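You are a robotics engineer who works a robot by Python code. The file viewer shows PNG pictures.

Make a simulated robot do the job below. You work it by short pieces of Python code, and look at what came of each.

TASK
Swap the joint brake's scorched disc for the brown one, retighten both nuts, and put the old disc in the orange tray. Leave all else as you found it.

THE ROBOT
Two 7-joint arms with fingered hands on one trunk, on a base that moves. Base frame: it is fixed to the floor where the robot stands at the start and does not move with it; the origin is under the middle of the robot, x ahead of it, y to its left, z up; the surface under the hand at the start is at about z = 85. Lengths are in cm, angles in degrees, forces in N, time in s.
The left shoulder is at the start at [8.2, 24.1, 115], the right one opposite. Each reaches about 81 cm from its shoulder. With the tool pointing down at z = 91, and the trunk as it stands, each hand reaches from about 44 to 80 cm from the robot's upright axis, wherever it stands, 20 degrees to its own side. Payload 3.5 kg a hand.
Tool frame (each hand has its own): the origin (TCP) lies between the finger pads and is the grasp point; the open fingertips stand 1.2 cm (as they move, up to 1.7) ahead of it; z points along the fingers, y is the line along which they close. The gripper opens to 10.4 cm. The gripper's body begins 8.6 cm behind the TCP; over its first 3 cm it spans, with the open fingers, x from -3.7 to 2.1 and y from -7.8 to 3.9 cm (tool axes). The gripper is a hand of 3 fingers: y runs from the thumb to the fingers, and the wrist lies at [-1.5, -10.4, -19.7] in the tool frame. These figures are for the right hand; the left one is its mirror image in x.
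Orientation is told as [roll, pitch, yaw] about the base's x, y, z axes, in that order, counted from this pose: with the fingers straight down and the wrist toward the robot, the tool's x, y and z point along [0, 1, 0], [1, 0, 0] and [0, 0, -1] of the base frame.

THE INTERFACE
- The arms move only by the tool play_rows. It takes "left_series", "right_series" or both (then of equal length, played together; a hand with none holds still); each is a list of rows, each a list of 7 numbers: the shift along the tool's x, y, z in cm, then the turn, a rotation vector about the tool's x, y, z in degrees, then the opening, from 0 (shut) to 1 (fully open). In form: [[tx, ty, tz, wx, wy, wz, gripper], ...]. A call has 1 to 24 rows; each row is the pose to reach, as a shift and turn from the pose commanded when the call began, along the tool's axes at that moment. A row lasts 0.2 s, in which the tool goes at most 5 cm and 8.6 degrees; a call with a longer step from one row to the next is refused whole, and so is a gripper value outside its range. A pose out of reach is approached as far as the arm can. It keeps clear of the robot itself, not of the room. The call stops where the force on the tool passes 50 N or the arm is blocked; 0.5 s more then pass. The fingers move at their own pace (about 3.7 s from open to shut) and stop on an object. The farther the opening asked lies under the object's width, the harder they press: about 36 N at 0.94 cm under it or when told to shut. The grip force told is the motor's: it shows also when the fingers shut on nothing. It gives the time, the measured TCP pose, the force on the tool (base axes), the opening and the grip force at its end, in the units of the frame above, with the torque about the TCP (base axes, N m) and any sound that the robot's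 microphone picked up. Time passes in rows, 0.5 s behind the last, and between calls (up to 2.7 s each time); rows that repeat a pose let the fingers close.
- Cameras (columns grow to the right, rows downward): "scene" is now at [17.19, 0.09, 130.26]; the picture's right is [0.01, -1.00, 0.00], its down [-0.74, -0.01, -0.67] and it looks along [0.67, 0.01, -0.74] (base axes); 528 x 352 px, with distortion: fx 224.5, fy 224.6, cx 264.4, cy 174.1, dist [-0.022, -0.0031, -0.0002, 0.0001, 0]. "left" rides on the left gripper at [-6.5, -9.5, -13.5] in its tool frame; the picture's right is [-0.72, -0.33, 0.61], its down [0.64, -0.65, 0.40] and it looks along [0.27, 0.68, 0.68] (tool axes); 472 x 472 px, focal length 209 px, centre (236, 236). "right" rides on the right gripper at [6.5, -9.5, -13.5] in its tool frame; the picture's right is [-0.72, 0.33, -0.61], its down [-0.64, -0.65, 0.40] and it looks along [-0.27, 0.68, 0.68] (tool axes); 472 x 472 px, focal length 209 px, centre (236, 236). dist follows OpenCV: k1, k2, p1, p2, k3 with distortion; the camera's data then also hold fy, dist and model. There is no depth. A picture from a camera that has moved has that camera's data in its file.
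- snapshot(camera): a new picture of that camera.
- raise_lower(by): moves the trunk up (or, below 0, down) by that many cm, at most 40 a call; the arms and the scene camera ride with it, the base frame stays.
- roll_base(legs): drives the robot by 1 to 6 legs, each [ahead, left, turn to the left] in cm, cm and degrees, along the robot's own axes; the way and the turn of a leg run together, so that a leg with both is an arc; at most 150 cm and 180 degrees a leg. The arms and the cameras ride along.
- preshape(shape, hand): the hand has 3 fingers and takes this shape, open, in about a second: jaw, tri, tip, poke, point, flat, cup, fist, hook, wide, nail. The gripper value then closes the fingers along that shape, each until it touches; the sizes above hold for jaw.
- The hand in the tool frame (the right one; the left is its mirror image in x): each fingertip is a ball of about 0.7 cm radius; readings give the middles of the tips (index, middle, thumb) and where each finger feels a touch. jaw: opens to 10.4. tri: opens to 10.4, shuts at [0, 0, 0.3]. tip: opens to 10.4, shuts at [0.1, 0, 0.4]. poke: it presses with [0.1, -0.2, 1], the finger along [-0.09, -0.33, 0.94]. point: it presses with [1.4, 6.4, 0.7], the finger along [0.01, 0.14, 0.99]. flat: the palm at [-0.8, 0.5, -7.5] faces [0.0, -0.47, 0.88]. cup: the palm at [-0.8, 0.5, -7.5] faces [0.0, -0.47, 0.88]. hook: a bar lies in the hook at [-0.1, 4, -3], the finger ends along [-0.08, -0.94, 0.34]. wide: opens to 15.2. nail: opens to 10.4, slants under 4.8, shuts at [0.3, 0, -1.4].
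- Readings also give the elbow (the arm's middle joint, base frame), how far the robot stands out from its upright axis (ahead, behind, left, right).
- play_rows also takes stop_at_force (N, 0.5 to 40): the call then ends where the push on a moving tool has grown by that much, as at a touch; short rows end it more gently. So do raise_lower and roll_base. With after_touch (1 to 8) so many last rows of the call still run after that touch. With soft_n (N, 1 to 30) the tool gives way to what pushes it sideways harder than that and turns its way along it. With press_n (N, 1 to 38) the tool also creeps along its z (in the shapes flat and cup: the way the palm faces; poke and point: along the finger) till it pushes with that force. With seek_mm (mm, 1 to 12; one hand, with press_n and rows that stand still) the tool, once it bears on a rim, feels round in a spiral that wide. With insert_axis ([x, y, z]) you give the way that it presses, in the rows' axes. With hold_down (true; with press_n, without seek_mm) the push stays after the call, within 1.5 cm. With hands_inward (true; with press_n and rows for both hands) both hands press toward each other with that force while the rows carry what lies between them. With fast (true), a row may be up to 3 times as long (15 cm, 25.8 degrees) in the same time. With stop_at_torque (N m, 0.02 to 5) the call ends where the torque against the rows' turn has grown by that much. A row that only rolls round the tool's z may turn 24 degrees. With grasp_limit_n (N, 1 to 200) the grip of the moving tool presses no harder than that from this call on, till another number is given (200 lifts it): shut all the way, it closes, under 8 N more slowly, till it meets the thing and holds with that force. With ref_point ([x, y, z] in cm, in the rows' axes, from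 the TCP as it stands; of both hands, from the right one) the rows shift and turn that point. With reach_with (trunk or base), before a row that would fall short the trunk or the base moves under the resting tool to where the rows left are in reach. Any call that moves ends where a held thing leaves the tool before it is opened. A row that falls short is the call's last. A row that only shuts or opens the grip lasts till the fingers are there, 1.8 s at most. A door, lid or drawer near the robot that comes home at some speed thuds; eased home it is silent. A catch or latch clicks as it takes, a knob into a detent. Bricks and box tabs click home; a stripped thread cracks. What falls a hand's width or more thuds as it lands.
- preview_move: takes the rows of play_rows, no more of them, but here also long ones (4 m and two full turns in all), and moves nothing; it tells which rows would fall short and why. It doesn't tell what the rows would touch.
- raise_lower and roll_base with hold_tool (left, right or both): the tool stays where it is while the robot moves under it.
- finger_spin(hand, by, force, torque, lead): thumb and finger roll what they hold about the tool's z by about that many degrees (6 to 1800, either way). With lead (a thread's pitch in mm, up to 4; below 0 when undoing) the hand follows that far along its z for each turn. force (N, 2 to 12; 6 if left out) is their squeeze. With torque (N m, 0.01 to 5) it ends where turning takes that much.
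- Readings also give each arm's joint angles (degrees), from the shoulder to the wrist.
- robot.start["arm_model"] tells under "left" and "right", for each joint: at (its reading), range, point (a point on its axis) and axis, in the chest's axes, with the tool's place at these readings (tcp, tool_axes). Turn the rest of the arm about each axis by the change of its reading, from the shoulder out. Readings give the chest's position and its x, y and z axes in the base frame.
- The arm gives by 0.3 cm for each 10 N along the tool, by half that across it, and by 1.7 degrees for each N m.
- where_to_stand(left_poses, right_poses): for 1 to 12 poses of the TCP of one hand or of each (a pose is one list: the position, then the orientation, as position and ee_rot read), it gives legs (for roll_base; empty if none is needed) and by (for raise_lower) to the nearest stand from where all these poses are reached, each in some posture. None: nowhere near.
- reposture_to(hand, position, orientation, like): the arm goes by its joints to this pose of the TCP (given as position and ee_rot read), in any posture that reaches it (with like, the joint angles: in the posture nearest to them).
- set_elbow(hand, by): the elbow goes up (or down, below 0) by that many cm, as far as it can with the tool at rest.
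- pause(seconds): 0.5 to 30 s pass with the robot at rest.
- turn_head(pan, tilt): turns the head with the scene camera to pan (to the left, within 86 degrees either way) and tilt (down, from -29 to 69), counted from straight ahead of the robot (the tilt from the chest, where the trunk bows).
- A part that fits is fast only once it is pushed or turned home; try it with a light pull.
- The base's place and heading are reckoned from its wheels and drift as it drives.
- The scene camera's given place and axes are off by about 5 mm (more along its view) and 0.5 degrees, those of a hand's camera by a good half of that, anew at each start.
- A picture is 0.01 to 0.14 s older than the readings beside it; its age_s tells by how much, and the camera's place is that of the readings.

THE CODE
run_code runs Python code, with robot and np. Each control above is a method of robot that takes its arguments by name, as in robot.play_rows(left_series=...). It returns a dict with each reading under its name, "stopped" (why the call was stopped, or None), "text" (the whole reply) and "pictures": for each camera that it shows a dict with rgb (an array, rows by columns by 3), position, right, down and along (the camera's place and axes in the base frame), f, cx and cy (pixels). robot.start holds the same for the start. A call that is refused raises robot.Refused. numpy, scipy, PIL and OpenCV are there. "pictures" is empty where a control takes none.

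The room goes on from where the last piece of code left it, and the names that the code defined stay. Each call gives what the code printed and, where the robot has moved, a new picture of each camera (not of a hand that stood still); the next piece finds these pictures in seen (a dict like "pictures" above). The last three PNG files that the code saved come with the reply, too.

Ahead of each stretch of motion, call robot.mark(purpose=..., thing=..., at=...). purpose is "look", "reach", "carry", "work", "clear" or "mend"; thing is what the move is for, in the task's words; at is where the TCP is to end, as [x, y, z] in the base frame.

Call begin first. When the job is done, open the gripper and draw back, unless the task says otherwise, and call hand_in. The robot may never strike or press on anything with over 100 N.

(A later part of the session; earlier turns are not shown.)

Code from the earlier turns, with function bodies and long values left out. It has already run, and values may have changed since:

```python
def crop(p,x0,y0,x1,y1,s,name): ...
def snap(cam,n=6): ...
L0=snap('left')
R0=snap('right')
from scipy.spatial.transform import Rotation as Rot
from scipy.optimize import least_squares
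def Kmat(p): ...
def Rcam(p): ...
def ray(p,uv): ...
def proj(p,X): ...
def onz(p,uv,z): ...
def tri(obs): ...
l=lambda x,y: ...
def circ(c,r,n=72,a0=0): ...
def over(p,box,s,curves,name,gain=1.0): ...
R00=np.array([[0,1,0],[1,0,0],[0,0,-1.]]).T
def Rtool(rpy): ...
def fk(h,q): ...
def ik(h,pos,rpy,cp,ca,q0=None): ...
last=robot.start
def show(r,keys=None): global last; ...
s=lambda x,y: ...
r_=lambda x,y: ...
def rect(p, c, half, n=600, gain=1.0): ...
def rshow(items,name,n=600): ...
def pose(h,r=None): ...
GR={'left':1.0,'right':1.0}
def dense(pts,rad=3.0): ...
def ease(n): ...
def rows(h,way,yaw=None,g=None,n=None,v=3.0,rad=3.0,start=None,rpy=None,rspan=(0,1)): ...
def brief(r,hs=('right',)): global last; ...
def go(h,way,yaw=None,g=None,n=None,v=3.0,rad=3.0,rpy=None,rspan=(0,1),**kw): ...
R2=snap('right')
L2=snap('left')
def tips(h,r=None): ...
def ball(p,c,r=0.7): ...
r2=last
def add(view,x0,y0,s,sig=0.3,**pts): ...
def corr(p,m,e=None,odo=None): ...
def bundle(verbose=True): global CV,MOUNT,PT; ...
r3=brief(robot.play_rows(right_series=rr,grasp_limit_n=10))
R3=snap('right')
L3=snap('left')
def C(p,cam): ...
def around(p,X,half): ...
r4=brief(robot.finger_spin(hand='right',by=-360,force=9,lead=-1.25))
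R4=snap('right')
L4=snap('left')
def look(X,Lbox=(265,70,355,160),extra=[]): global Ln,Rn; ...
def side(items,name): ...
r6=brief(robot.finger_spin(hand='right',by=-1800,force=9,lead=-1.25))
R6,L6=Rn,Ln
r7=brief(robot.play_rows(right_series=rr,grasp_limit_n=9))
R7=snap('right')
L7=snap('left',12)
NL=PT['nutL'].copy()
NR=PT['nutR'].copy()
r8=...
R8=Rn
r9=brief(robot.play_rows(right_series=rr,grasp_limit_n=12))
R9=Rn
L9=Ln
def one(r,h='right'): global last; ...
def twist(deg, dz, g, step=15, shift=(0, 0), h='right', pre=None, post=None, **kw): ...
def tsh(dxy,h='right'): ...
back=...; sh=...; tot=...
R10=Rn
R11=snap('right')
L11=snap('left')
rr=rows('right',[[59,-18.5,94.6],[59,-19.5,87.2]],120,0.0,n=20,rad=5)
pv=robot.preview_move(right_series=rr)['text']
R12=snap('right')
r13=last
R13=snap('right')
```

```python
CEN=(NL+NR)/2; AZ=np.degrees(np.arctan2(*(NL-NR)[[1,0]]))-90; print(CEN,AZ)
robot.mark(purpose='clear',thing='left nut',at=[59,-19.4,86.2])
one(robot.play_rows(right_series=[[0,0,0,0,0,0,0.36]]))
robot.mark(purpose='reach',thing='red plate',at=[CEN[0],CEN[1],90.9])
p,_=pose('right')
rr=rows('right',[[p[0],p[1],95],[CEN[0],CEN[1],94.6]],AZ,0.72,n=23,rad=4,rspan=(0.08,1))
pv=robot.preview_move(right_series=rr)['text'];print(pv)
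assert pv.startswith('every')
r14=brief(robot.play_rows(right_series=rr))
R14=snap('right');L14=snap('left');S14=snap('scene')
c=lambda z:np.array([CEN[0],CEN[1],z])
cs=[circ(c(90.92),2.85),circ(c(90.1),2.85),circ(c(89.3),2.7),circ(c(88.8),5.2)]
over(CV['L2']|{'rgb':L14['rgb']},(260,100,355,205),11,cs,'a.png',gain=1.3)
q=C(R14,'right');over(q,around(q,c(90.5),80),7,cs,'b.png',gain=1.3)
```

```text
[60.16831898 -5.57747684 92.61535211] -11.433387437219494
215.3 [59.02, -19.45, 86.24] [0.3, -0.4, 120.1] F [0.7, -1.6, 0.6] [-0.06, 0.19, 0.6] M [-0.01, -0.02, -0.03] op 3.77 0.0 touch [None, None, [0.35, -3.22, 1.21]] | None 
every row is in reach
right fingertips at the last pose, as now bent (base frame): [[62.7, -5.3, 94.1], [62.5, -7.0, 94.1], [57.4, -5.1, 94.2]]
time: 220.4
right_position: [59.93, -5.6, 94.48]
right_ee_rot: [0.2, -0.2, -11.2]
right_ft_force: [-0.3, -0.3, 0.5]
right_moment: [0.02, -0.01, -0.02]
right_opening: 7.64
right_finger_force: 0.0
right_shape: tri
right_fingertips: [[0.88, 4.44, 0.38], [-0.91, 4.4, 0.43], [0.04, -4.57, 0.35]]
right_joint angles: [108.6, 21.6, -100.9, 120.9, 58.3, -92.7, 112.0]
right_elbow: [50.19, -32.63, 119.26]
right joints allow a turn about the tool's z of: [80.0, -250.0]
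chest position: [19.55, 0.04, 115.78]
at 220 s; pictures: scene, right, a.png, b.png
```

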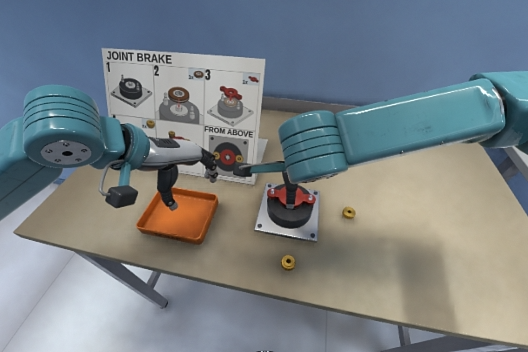

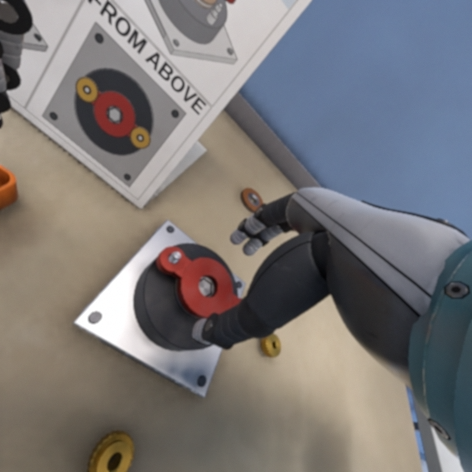

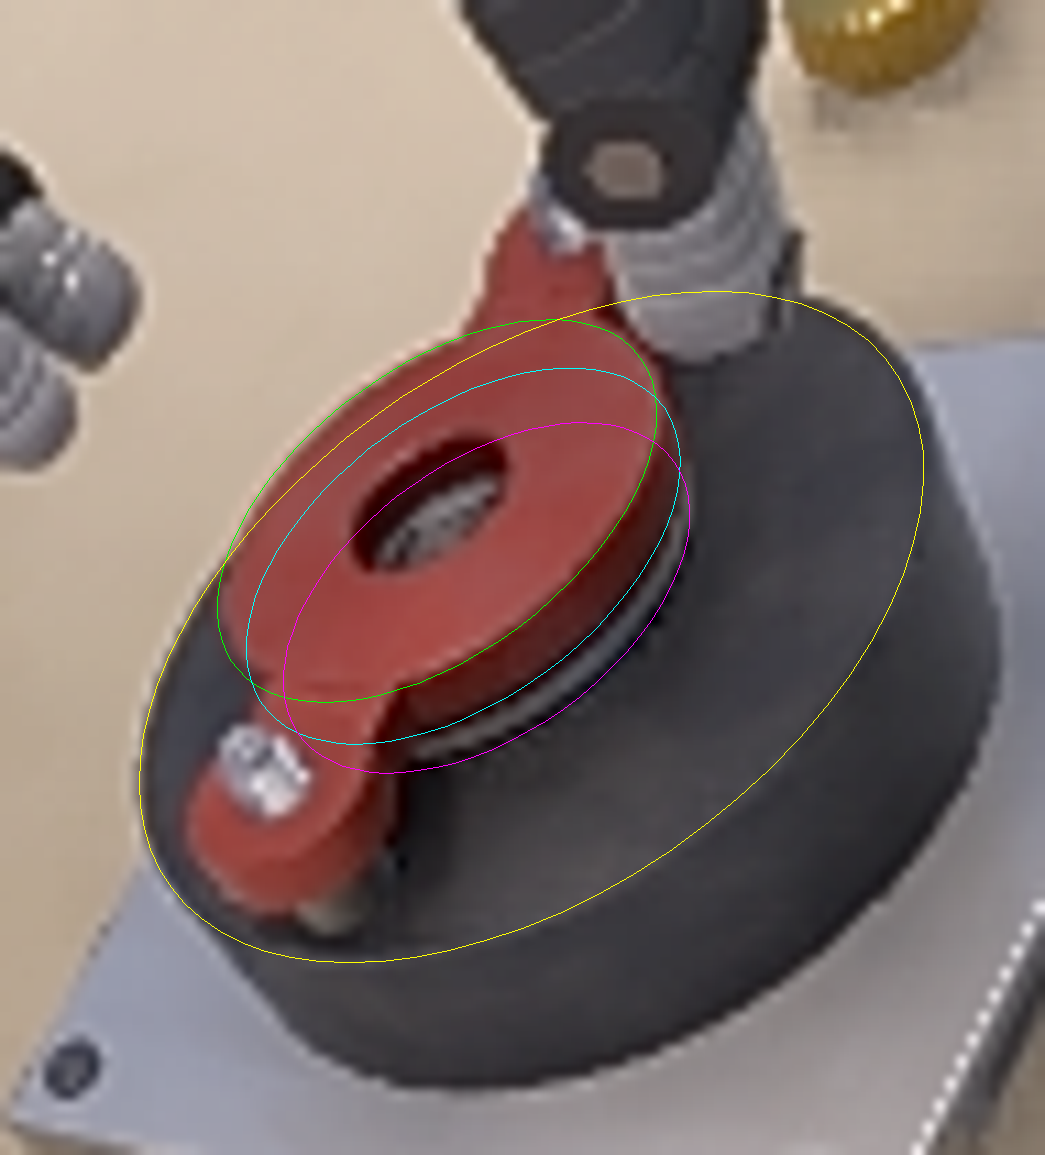

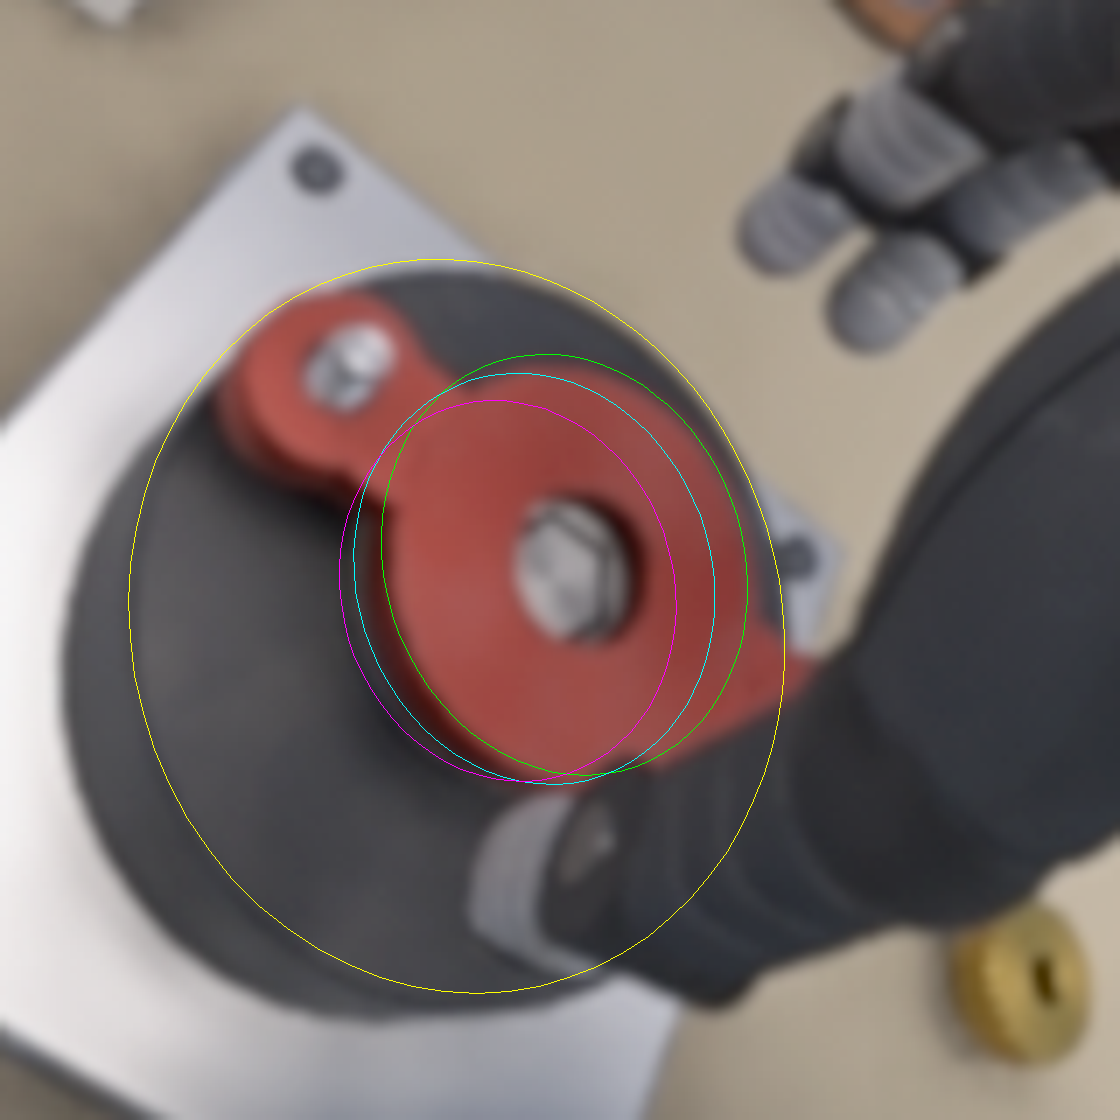

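```python
prs=[(R0,robot.start),(R2,r2),(R3,r3),(R4,r4),(R6,r6),(R7,r7),(R8,r8),(R9,r9),(R13,r13),(R14,r14)]
def mount_nom(h,prs):
    tt=[];RR=[]
    for p,r in prs:
        a,R=pose(h,r); tt.append(R.T@(p['position']-a)); RR.append(Rcam(p)@R)
    return np.mean(tt,0),Rot.from_matrix(RR).mean().as_matrix(),np.std(tt,0)
MN={'right':mount_nom('right',prs)}; print(MN['right'])
def toolcam(h,p):
    # camera in the tool frame, corrected
    q=dict(p); q['position']=MN[h][0]; q['right'],q['down'],q['along']=MN[h][1]; return corr(q,MOUNT[h])
def blob(q,X,r=0.85):
    X=np.array(X,float).copy()
    for it in range(3):
        a=rect(q,X,r,60).astype(float).mean(2); g=(np.arange(60)+0.5-30)*r/30; U,V=np.meshgrid(g,g); rad=np.hypot(U,V)
        ring=a[(rad>0.62)&(rad<0.8)]; core=np.median(a[rad<0.25]); bg=np.median(ring)
        w=np.clip((bg-a)/(bg-core+1e-6),0,1); w=np.clip((w-0.3)/0.4,0,1)*(rad<0.75)
        X[:2]-=[(w*V).sum()/(w.sum()+1e-9),(w*U).sum()/(w.sum()+1e-9)]
    ok=(bg-core>30) and np.percentile(ring,8)>core+0.55*(bg-core)
    return proj(q,X)[0],ok
def locate(p,h,extra=[],verbose=True):
    q=C(p,h); ob=list(extra)
    for k in ('hNL','hNR','hFL','hFR'):
        u=proj(q,PT[k])[0]
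        if min(u)<8 or u[0]>p['rgb'].shape[1]-8 or u[1]>p['rgb'].shape[0]-8: continue
        uv,ok=blob(q,PT[k])
        if ok: ob.append((PT[k],uv))
    def f(e):
        qq=corr(p,MOUNT[h],e); return np.r_[np.ravel([(proj(qq,X)[0]-uv)/0.3 for X,uv in ob]),e/[.09,.09,.09,.12,.12,.12]]
    res=least_squares(f,np.zeros(6)); q=corr(p,MOUNT[h],res.x)
    if h=='scene': return q
    t=toolcam(h,p); R=Rcam(q).T@Rcam(t); pos=q['position']-R@t['position']
    q['tcp']=(pos,R)
    if verbose: print(h,'n',len(ob),'res',np.abs(res.fun[:2*len(ob)]*0.3).max().round(2) if ob else None,'e',res.x.round(2),'tcp',pos.round(2),Rot.from_matrix(R@R00.T).as_euler('xyz',degrees=True).round(1))
    return q
for p,r in prs: locate(p,'right'); print('    ',r['right_position'],r['right_ee_rot'])
```

```text
(array([  6.47522135,  -9.52826007, -13.39016182]), array([[-0.71904235,  0.3261235 , -0.61369501],
       [-0.64091105, -0.65262664,  0.40411818],
       [-0.26872128,  0.68390199,  0.67828234]]), array([0.08166665, 0.06421475, 0.0593461 ]))
right n 3 res 0.1 e [-0.03 -0.05 -0.03  0.06 -0.02  0.03] tcp [ 47.27 -25.02 104.69] [-0. -0.  0.]
     [47.3, -24.96, 104.68] [0.0, 0.0, -0.1]
right n 2 res 0.11 e [-0.01 -0.05 -0.04  0.04 -0.01  0.03] tcp [59.58 -9.68 96.38] [ 0.   0.3 20.3]
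     [59.53, -9.66, 96.43] [0.0, 0.3, 20.2]
right n 2 res 0.09 e [ 0.07  0.01  0.01 -0.05 -0.02  0.02] tcp [59.61 -9.74 92.45] [-0.2 -0.1 19.8]
     [59.6, -9.7, 92.46] [-0.2, -0.1, 19.8]
right n 2 res 0.17 e [ 0.02 -0.03  0.03 -0.02  0.03  0.05] tcp [59.19 -9.81 92.65] [-1.000e-01 -0.000e+00 -1.598e+02]
     [59.2, -9.67, 92.55] [0.0, -0.1, -159.8]
right n 2 res 0.04 e [-0.   -0.02 -0.   -0.   -0.01 -0.02] tcp [59.42 -9.77 93.46] [  -1.1   -0.3 -139.4]
     [59.31, -9.69, 93.41] [-1.2, -0.4, -139.3]
right n 2 res 0.14 e [ 0.02 -0.05 -0.    0.01  0.02 -0.  ] tcp [ 58.9  -17.26  95.38] [ -0.7  -0.4 172.5]
     [58.88, -17.24, 95.41] [-0.7, -0.4, 172.4]
right n 3 res 0.15 e [ 0.01  0.07  0.07 -0.04 -0.01 -0.01] tcp [61.01 -1.39 95.49] [ 0.1 -0.1  5.2]
     [60.94, -1.45, 95.45] [0.0, 0.0, 5.2]
right n 3 res 0.2 e [ 0.05  0.08  0.13 -0.05 -0.01  0.03] tcp [60.88 -1.58 92.45] [-0.3 -0.2  4.8]
     [60.74, -1.61, 92.44] [-0.4, 0.0, 4.7]
right n 1 res 0.01 e [-0.01 -0.   -0.   -0.01  0.01  0.  ] tcp [ 59.   -19.62  86.22] [  0.2  -0.3 120.1]
     [59.01, -19.43, 86.23] [0.2, -0.4, 120.2]
right n 3 res 0.24 e [ 0.08  0.11  0.1  -0.07  0.02 -0.01] tcp [60.03 -5.63 94.62] [  0.1  -0.1 -11.3]
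     [59.93, -5.6, 94.48] [0.2, -0.2, -11.2]
at 220 s; pictures: none, as the robot has not moved
```

```python
def here(h,p=None):
    p=p or snap(h,4); q=locate(p,h,verbose=False); a,R=pose(h); b,Rb=q['tcp']
    return 0.35*a+0.65*b, Rot.from_matrix([R,Rb]).mean().as_matrix()
rr=rows('right',[[60.18,-5.58,91.0]],AZ,0.63,n=4,start=here('right',R14))
rr+=[rr[-1][:6]+[0.0]];GR['right']=0
r15=one(robot.play_rows(right_series=rr,grasp_limit_n=8)); print(last['right_fingertips'])
R15=snap('right');L15=snap('left')
cs=[circ(c(90.92),2.8),circ(c(90.1),2.8)]
over(CV['L2']|{'rgb':L15['rgb']},(255,95,350,200),10,cs,'a.png',gain=1.3)
q=locate(R15,'right');over(q,around(q,c(90.5),80),7,cs,'b.png',gain=1.3)
```

```text
223.1 [60.13, -5.49, 90.81] [0.1, -0.1, -11.7] F [-0.7, -0.2, 0.0]  M [0.0, -0.01, 0.03] op 4.9 8.2 touch [[0.87, 2.49, 0.33], [-0.78, 2.53, 0.41], [0.01, -2.97, 0.3]] | None 
[[0.85, 2.98, 0.45], [-0.86, 3.01, 0.43], [0.05, -3.48, 0.32]]
right n 3 res 0.36 e [-0.14  0.01  0.14  0.09  0.    0.1 ] tcp [60.33 -5.59 90.96] [ -0.   -0.  -11.7]
at 223 s; pictures: scene, right, a.png, b.png
```

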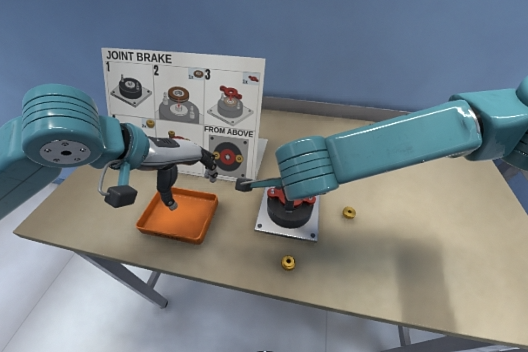

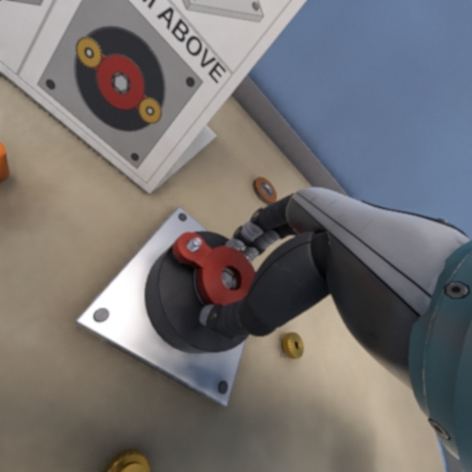

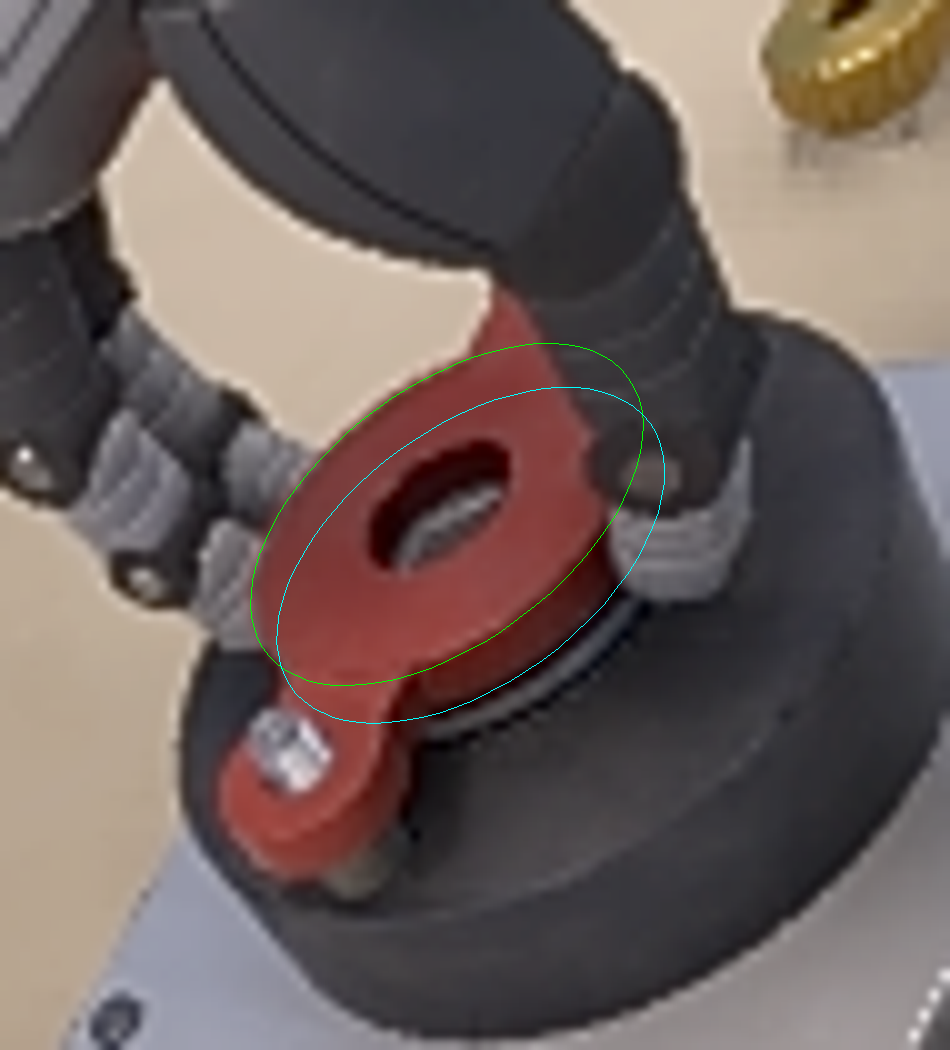

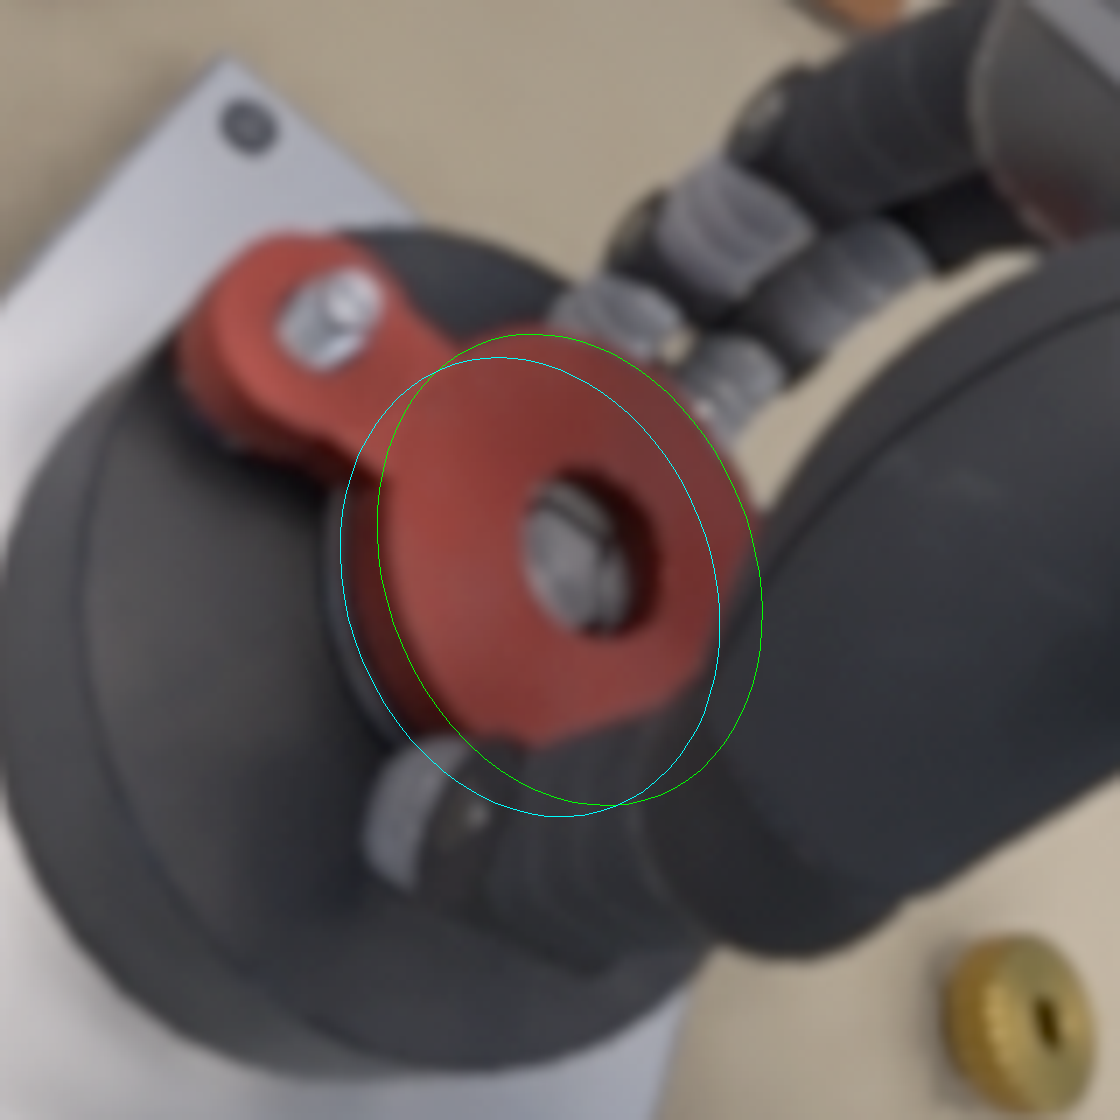

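```python
robot.mark(purpose='carry',thing='red plate',at=[69.5,-22,86.3])
r16=one(robot.play_rows(right_series=[[0,0,-3.4*e,0,0,0,0] for e in ease(7)],stop_at_force=5)); print(last['right_fingertips'])
R16=snap('right');L16=snap('left')
side([(R15,(160,215,270,325),6),(R16,(160,215,270,325),6),(L16,(245,80,350,200),6)],'a.png')
```

```text
225.1 [60.44, -5.55, 94.27] [0.1, -0.2, -11.7] F [0.2, 1.1, 0.0]  M [-0.02, 0.05, -0.01] op 4.85 8.2 touch [[0.79, 2.5, 0.42], [-0.78, 2.49, 0.47], [0.05, -2.99, 0.25]] | None 
[[0.85, 2.98, 0.45], [-0.86, 3.01, 0.43], [0.12, -3.58, 0.32]]
at 225 s; pictures: scene, right, a.png
```

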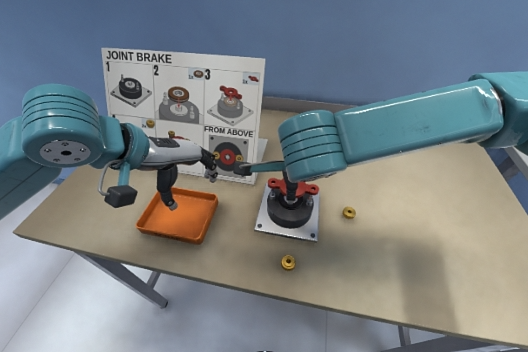

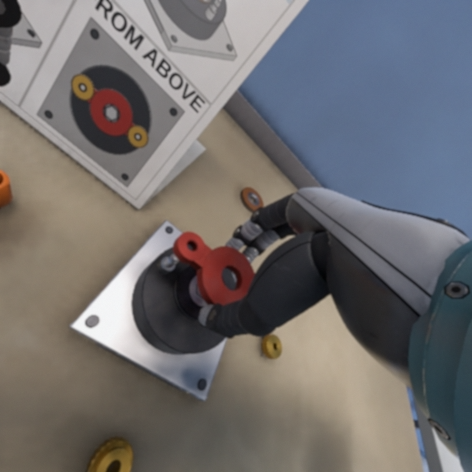

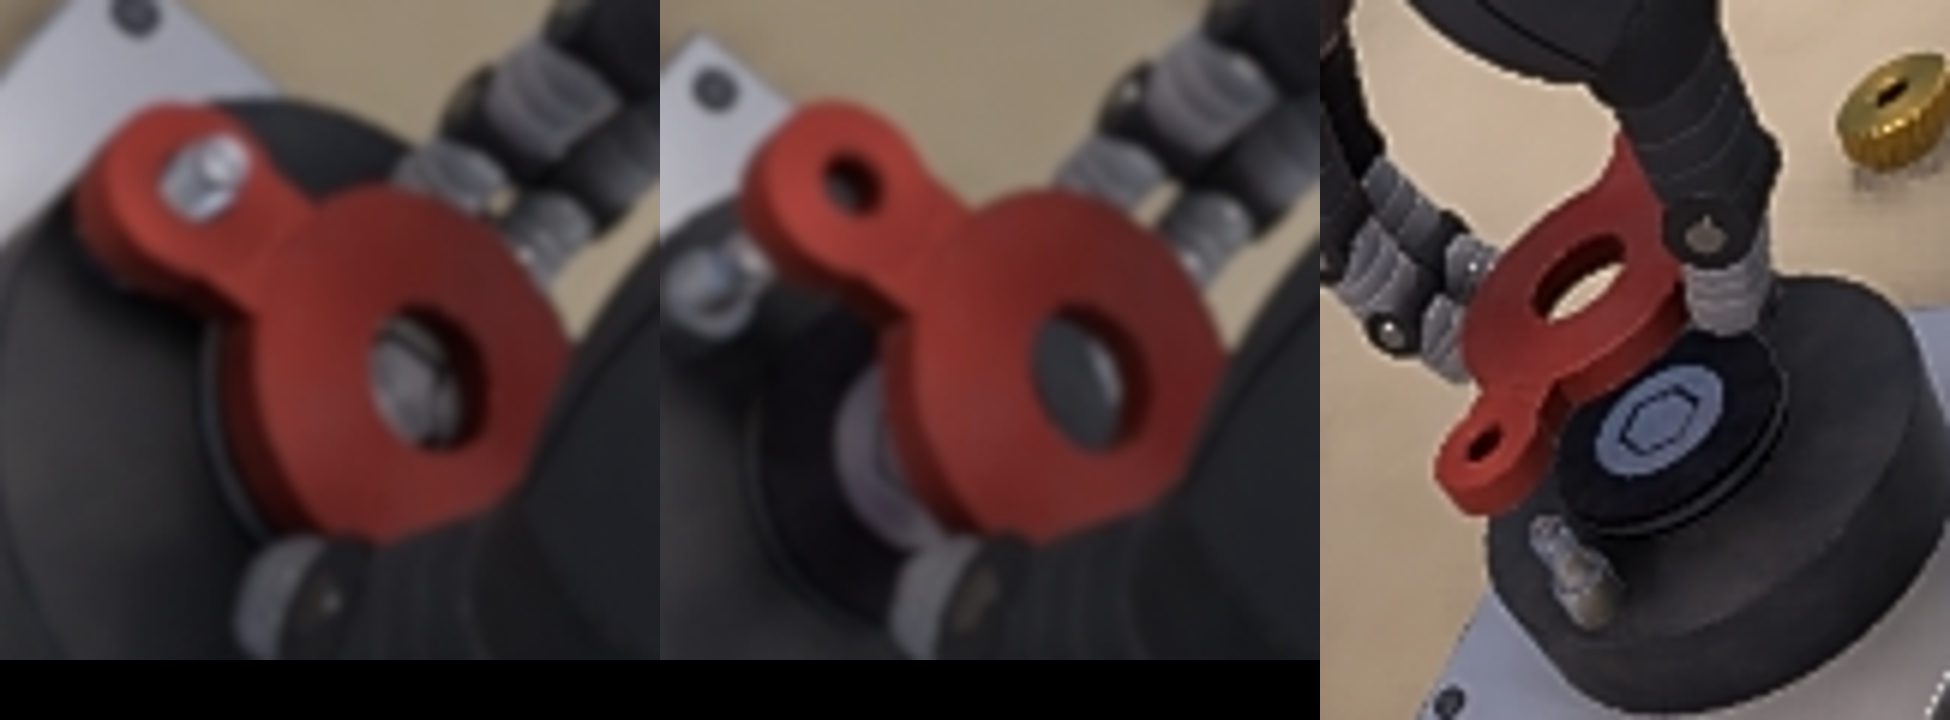

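```python
rr=rows('right',[[68.8,-21,94.4],[69.5,-22,87.0]],AZ,0.0,n=13,rad=6)
one(robot.play_rows(right_series=rr))
if not last['stopped']:
    one(robot.play_rows(right_series=[[0,0,0.15*i,0,0,0,0] for i in range(1,10)],stop_at_force=2))
r17=last; R17=snap('right');L17=snap('left',10);S17=snap('scene')
print(last['right_fingertips'])
MN['left']=mount_nom('left',[(L0,robot.start),(L2,r2),(L3,r3),(L4,r4),(L6,r6),(L7,r7),(L9,r9),(L14,r14),(L15,r15),(L16,r16),(L17,r17)]); print(MN['left'])
qL=locate(L17,'left');qS=locate(S17,'scene')
def hexa(cn,af,az): return circ(cn,af/np.sqrt(3),6,az+30)
rshow([(qL,c(90.1),3.2,[circ(c(90.1),2.6),hexa(c(90.1),1.7,AZ)],1.4),(qS,c(90.1),3.2,[circ(c(90.1),2.6),hexa(c(90.1),1.7,AZ)],1.4)],'a.png',n=800)
side([(R16,(160,215,270,325),7),(R17,(160,215,270,325),7)],'b.png')
over(qL,(260,100,355,205),11,[circ(c(90.1),2.6),circ(c(89.3),2.6)],'c.png',gain=1.8)
```

```text
228.2 [69.4, -22.03, 87.16] [-0.6, 0.0, -11.2] F [0.0, 0.0, -0.6]  M [0.02, 0.01, -0.03] op 4.85 7.8 touch [[0.83, 2.48, 0.5], [-0.59, 2.54, 0.43], [0.09, -2.95, 0.36]] | None 
230.4 [69.49, -22.03, 86.1] [-0.6, -0.1, -11.2] F [-0.3, -0.9, -0.7]  M [-0.03, -0.05, -0.01] op 4.85 7.9 touch [[0.83, 2.56, 0.56], [-0.84, 2.57, 0.43], [0.02, -2.98, 0.31]] | stopped in row 9 (right hand): the force on the tool changed by as much as was asked; the commanded pose now lies on the row's line, as far along as the tool got 
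[[0.85, 2.98, 0.45], [-0.86, 3.01, 0.43], [-0.07, -3.51, 0.3]]
(array([ -6.43392025,  -9.48454483, -13.48921015]), array([[-0.71737613, -0.32764619,  0.61483288],
       [ 0.64274843, -0.65173517,  0.40263597],
       [ 0.26878607,  0.6840243 ,  0.67813332]]), array([0.05245606, 0.01034214, 0.03876973]))
left n 3 res 0.2 e [-0.05  0.06  0.02  0.   -0.02 -0.03] tcp [56.91 14.06 97.06] [ -0.2   0.1 -39.8]
at 230 s; pictures: scene, right, a.png, b.png, c.png
```

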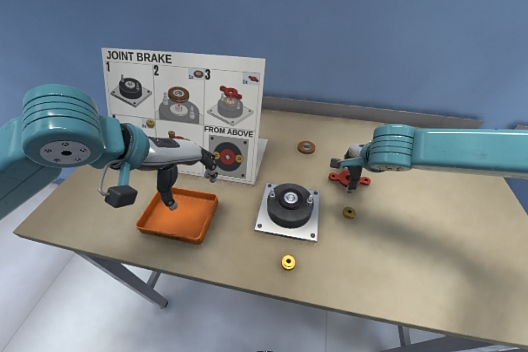

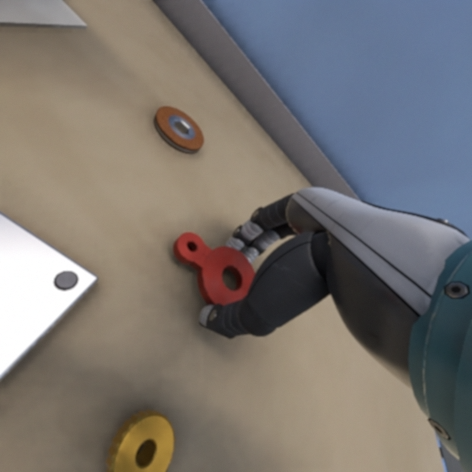

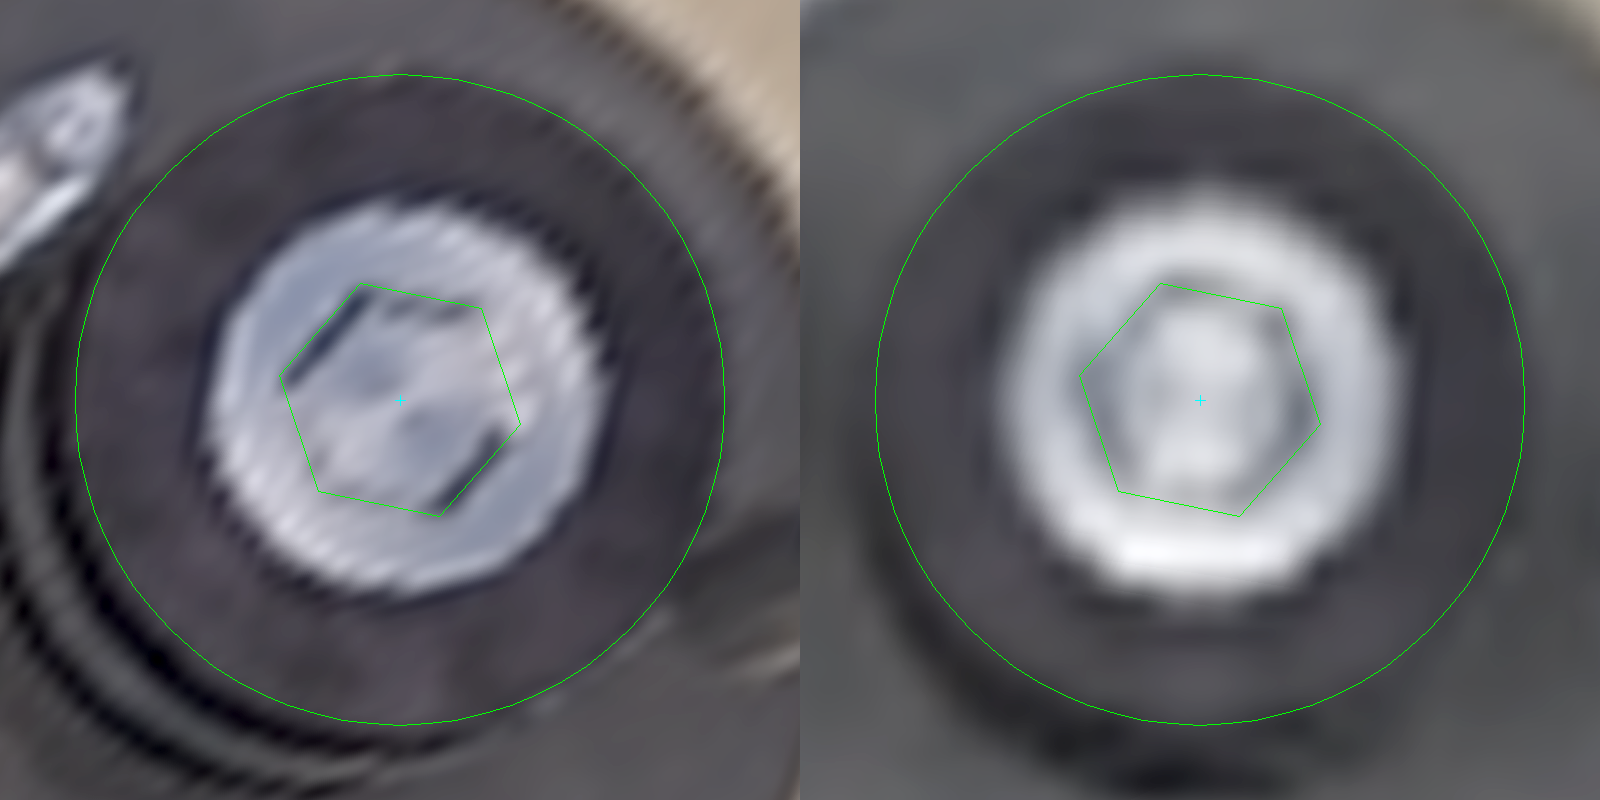

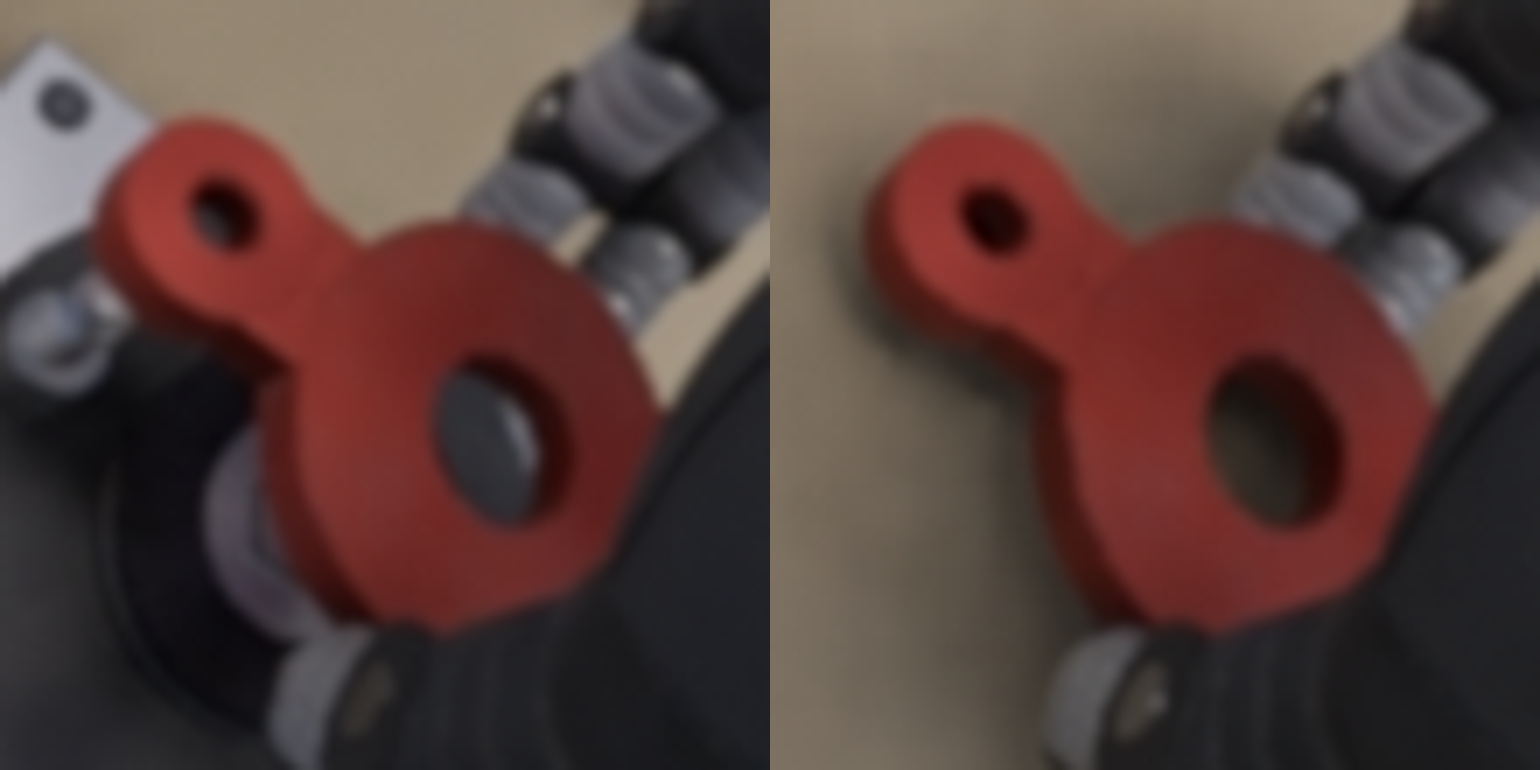

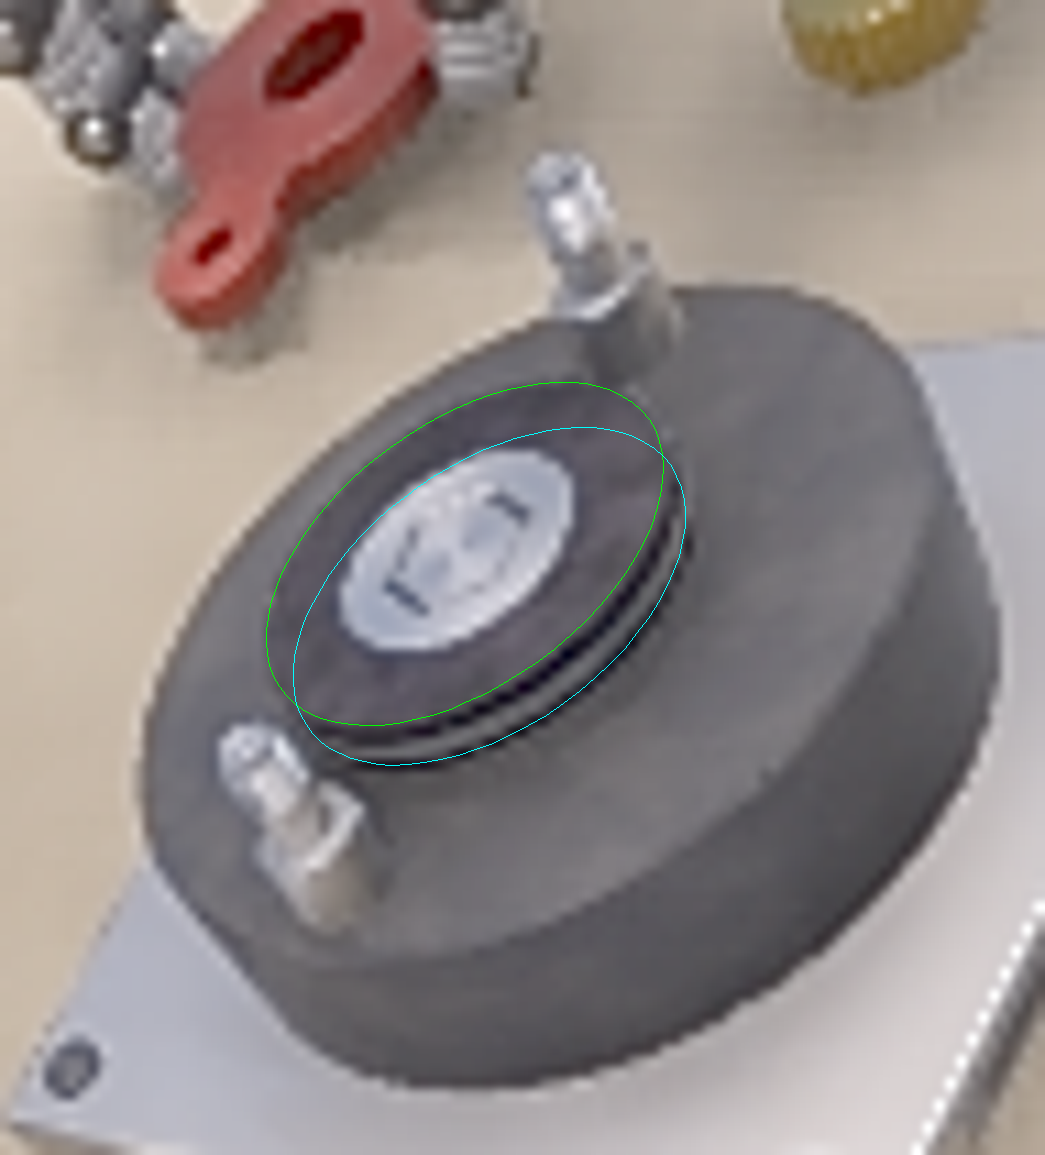

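```python
q17=locate(R17,'right')
D=np.array([82.7,-12.45,85.85])
rshow([(q17,D,3.2,[circ(D,2.6),hexa(D,1.7,-2)]),(CV['L1'],D,3.2,[circ(D,2.6),hexa(D,1.7,-2)]),(qS,D,3.2,[circ(D,2.6)])],'a.png')
over(q17,around(q17,D,35),14,[circ(D,2.6),circ(D-[0,0,.9],2.6)],'b.png')
```

```text
right n 1 res 0.01 e [ 0.01  0.    0.   -0.   -0.   -0.  ] tcp [ 69.53 -22.11  86.23] [ -0.5  -0.  -11.3]
at 230 s; pictures: a.png, b.png
```

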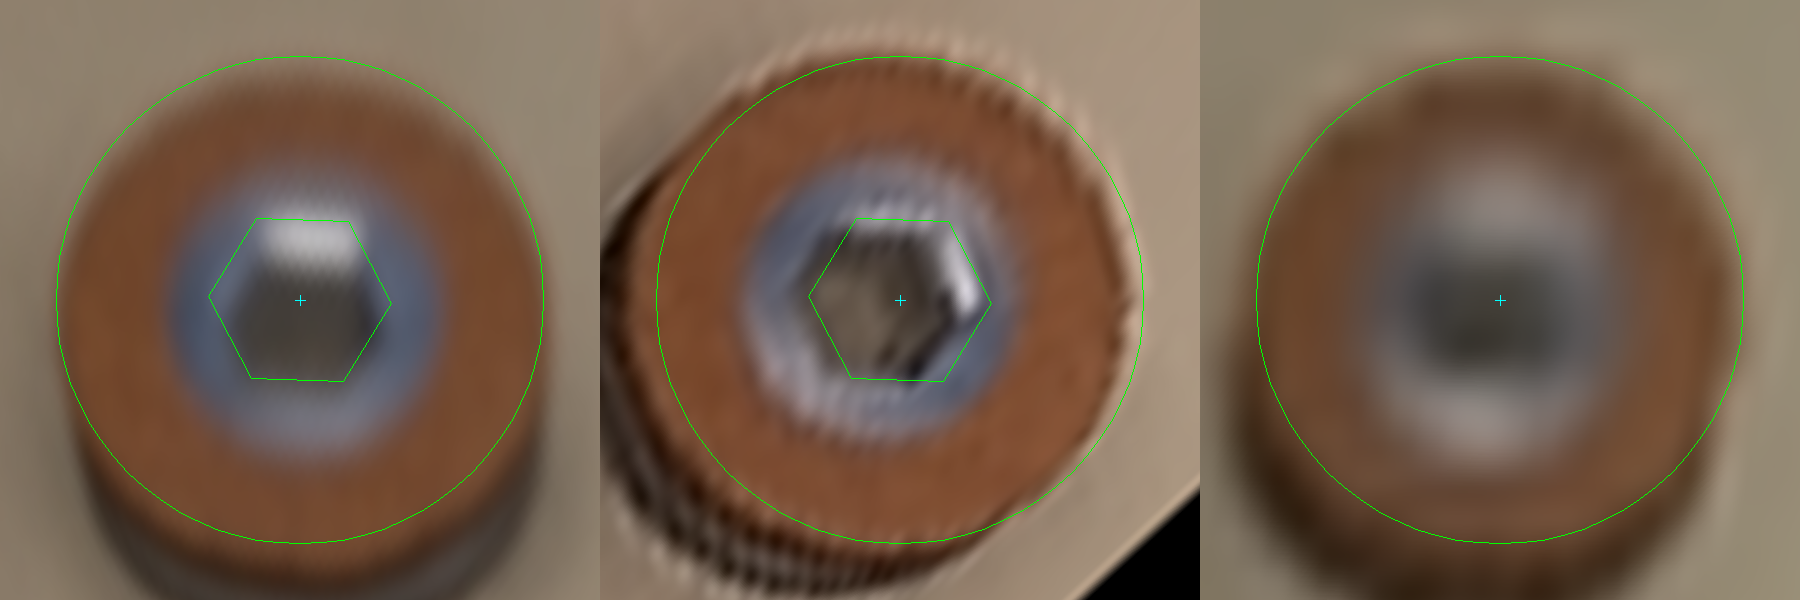

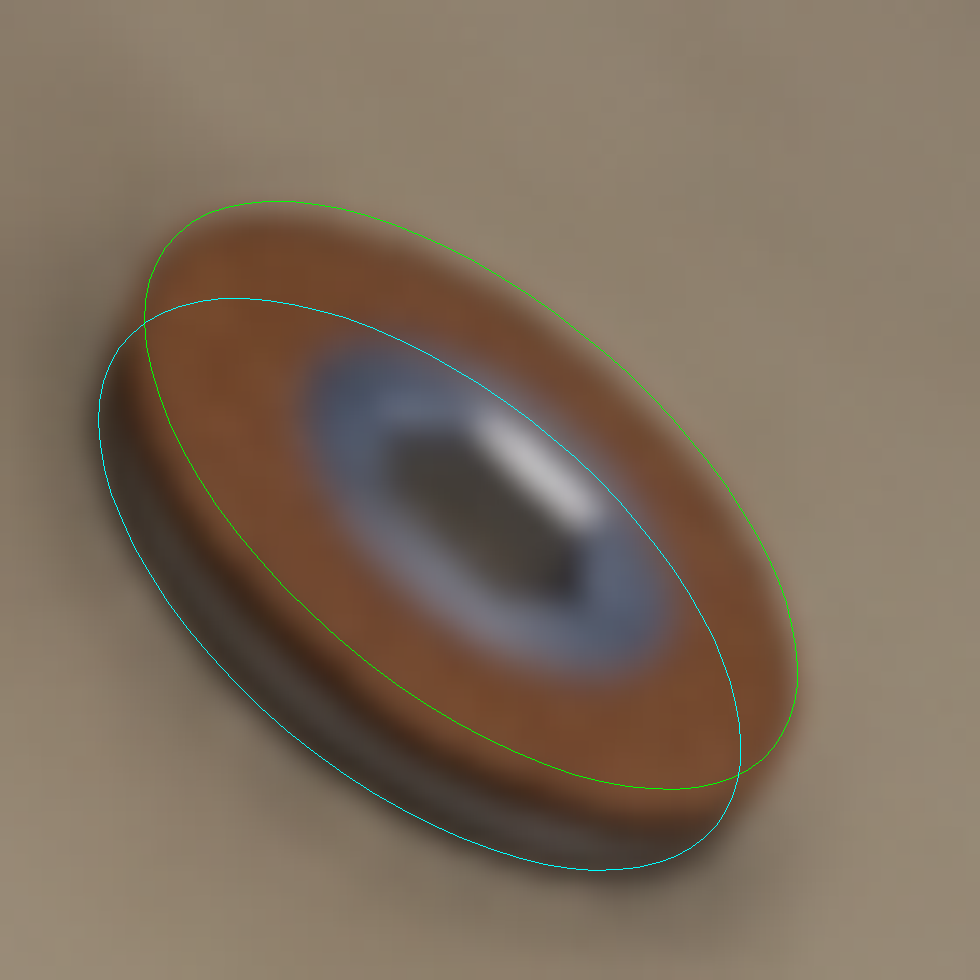

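```python
robot.mark(purpose='clear',thing='red plate',at=[69.5,-22,86.2])
one(robot.play_rows(right_series=[[0,0,-0.03,0,0,0,0.65]])); GR['right']=0.65
R18=snap('right')
robot.mark(purpose='reach',thing='scorched disc',at=[60.2,-5.6,90.1])
one(robot.preshape(shape='tri',hand='left'),'left')
p,_=pose('right')
rr=rows('right',[[p[0],p[1],91],[82.8,-12.5,90]],0,0.66,n=11,rad=3,rspan=(0.15,1))
ll=rows('left',[[60,-4,96.5],[60.25,-5.6,94.3]],-22,0.66,n=11,rad=3)
pv=robot.preview_move(left_series=ll,right_series=rr)['text'];print(pv)
assert pv.startswith('every')
r19=brief(robot.play_rows(left_series=ll,right_series=rr),('left','right'))
R19=snap('right',10);L19=snap('left',10)
qL=locate(L19,'left');qR=locate(R19,'right')
D=np.array([82.7,-12.5,85.75])
rshow([(qL,c(90.1),3.2,[circ(c(90.1),2.6),hexa(c(90.1),1.7,AZ)],1.4),(qR,D,3.2,[circ(D,2.6),hexa(D,1.7,-1)])],'a.png',n=800)
```

```text
231.9 [69.49, -22.06, 86.17] [-0.6, 0.0, -11.2] F [-0.1, -0.9, 0.3]  M [-0.04, 0.02, 0.01] op 6.92 0.1 touch None | None 
232.8 [56.99, 14.03, 97.07] [-0.2, 0.0, -39.8] F [-0.1, 0.4, 0.0]  M [0.01, 0.0, -0.01] op 10.35 0.0 touch None | None 
every row is in reach
left fingertips at the last pose, as now bent (base frame): [[65.2, -8.5, 93.9], [65.9, -6.9, 93.8], [54.7, -3.3, 94.0]]
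right fingertips at the last pose, as now bent (base frame): [[86.7, -11.7, 89.8], [86.8, -13.5, 89.8], [78.5, -12.6, 89.9]]
time: 235.4
left_position: [60.13, -5.59, 94.15]
left_ee_rot: [-0.1, 0.0, -22.0]
left_ft_force: [-0.8, -0.3, 0.2]
left_moment: [0.01, 0.0, 0.0]
left_opening: 6.94
left_finger_force: 0.0
left_shape: tri
left_fingertips: [[-0.93, 4.18, 0.36], [0.94, 4.03, 0.37], [0.0, -4.24, 0.35]]
left_joint angles: [78.7, 9.6, -72.0, 109.8, 39.0, -95.5, 64.2]
left_elbow: [50.33, 26.16, 105.37]
right_position: [82.61, -12.55, 90.12]
right_ee_rot: [0.2, 0.2, -0.3]
right_ft_force: [-0.4, -0.2, -0.3]
right_moment: [-0.01, -0.02, -0.01]
right_opening: 6.85
right_finger_force: 0.0
right_shape: tri
right_fingertips: [[0.78, 4.1, 0.41], [-0.91, 4.1, 0.44], [-0.01, -4.22, 0.34]]
right_joint angles: [100.6, 19.8, -102.8, 66.0, 64.6, -55.5, 58.4]
right_elbow: [51.04, -31.75, 115.2]
left joints allow a turn about the tool's z of: [160.0, -90.0]
right joints allow a turn about the tool's z of: [60.0, -60.0]
chest position: [19.74, -0.03, 115.67]

left n 3 res 0.11 e [-0.1  -0.05  0.05  0.01 -0.06  0.02] tcp [60.06 -5.64 94.17] [ -0.2  -0.1 -21.9]
right n 0 res None e [0. 0. 0. 0. 0. 0.] tcp [ 82.68 -12.82  90.16] [ 0.2  0.1 -0.4]
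at 235 s; pictures: scene, right, left, a.png
```

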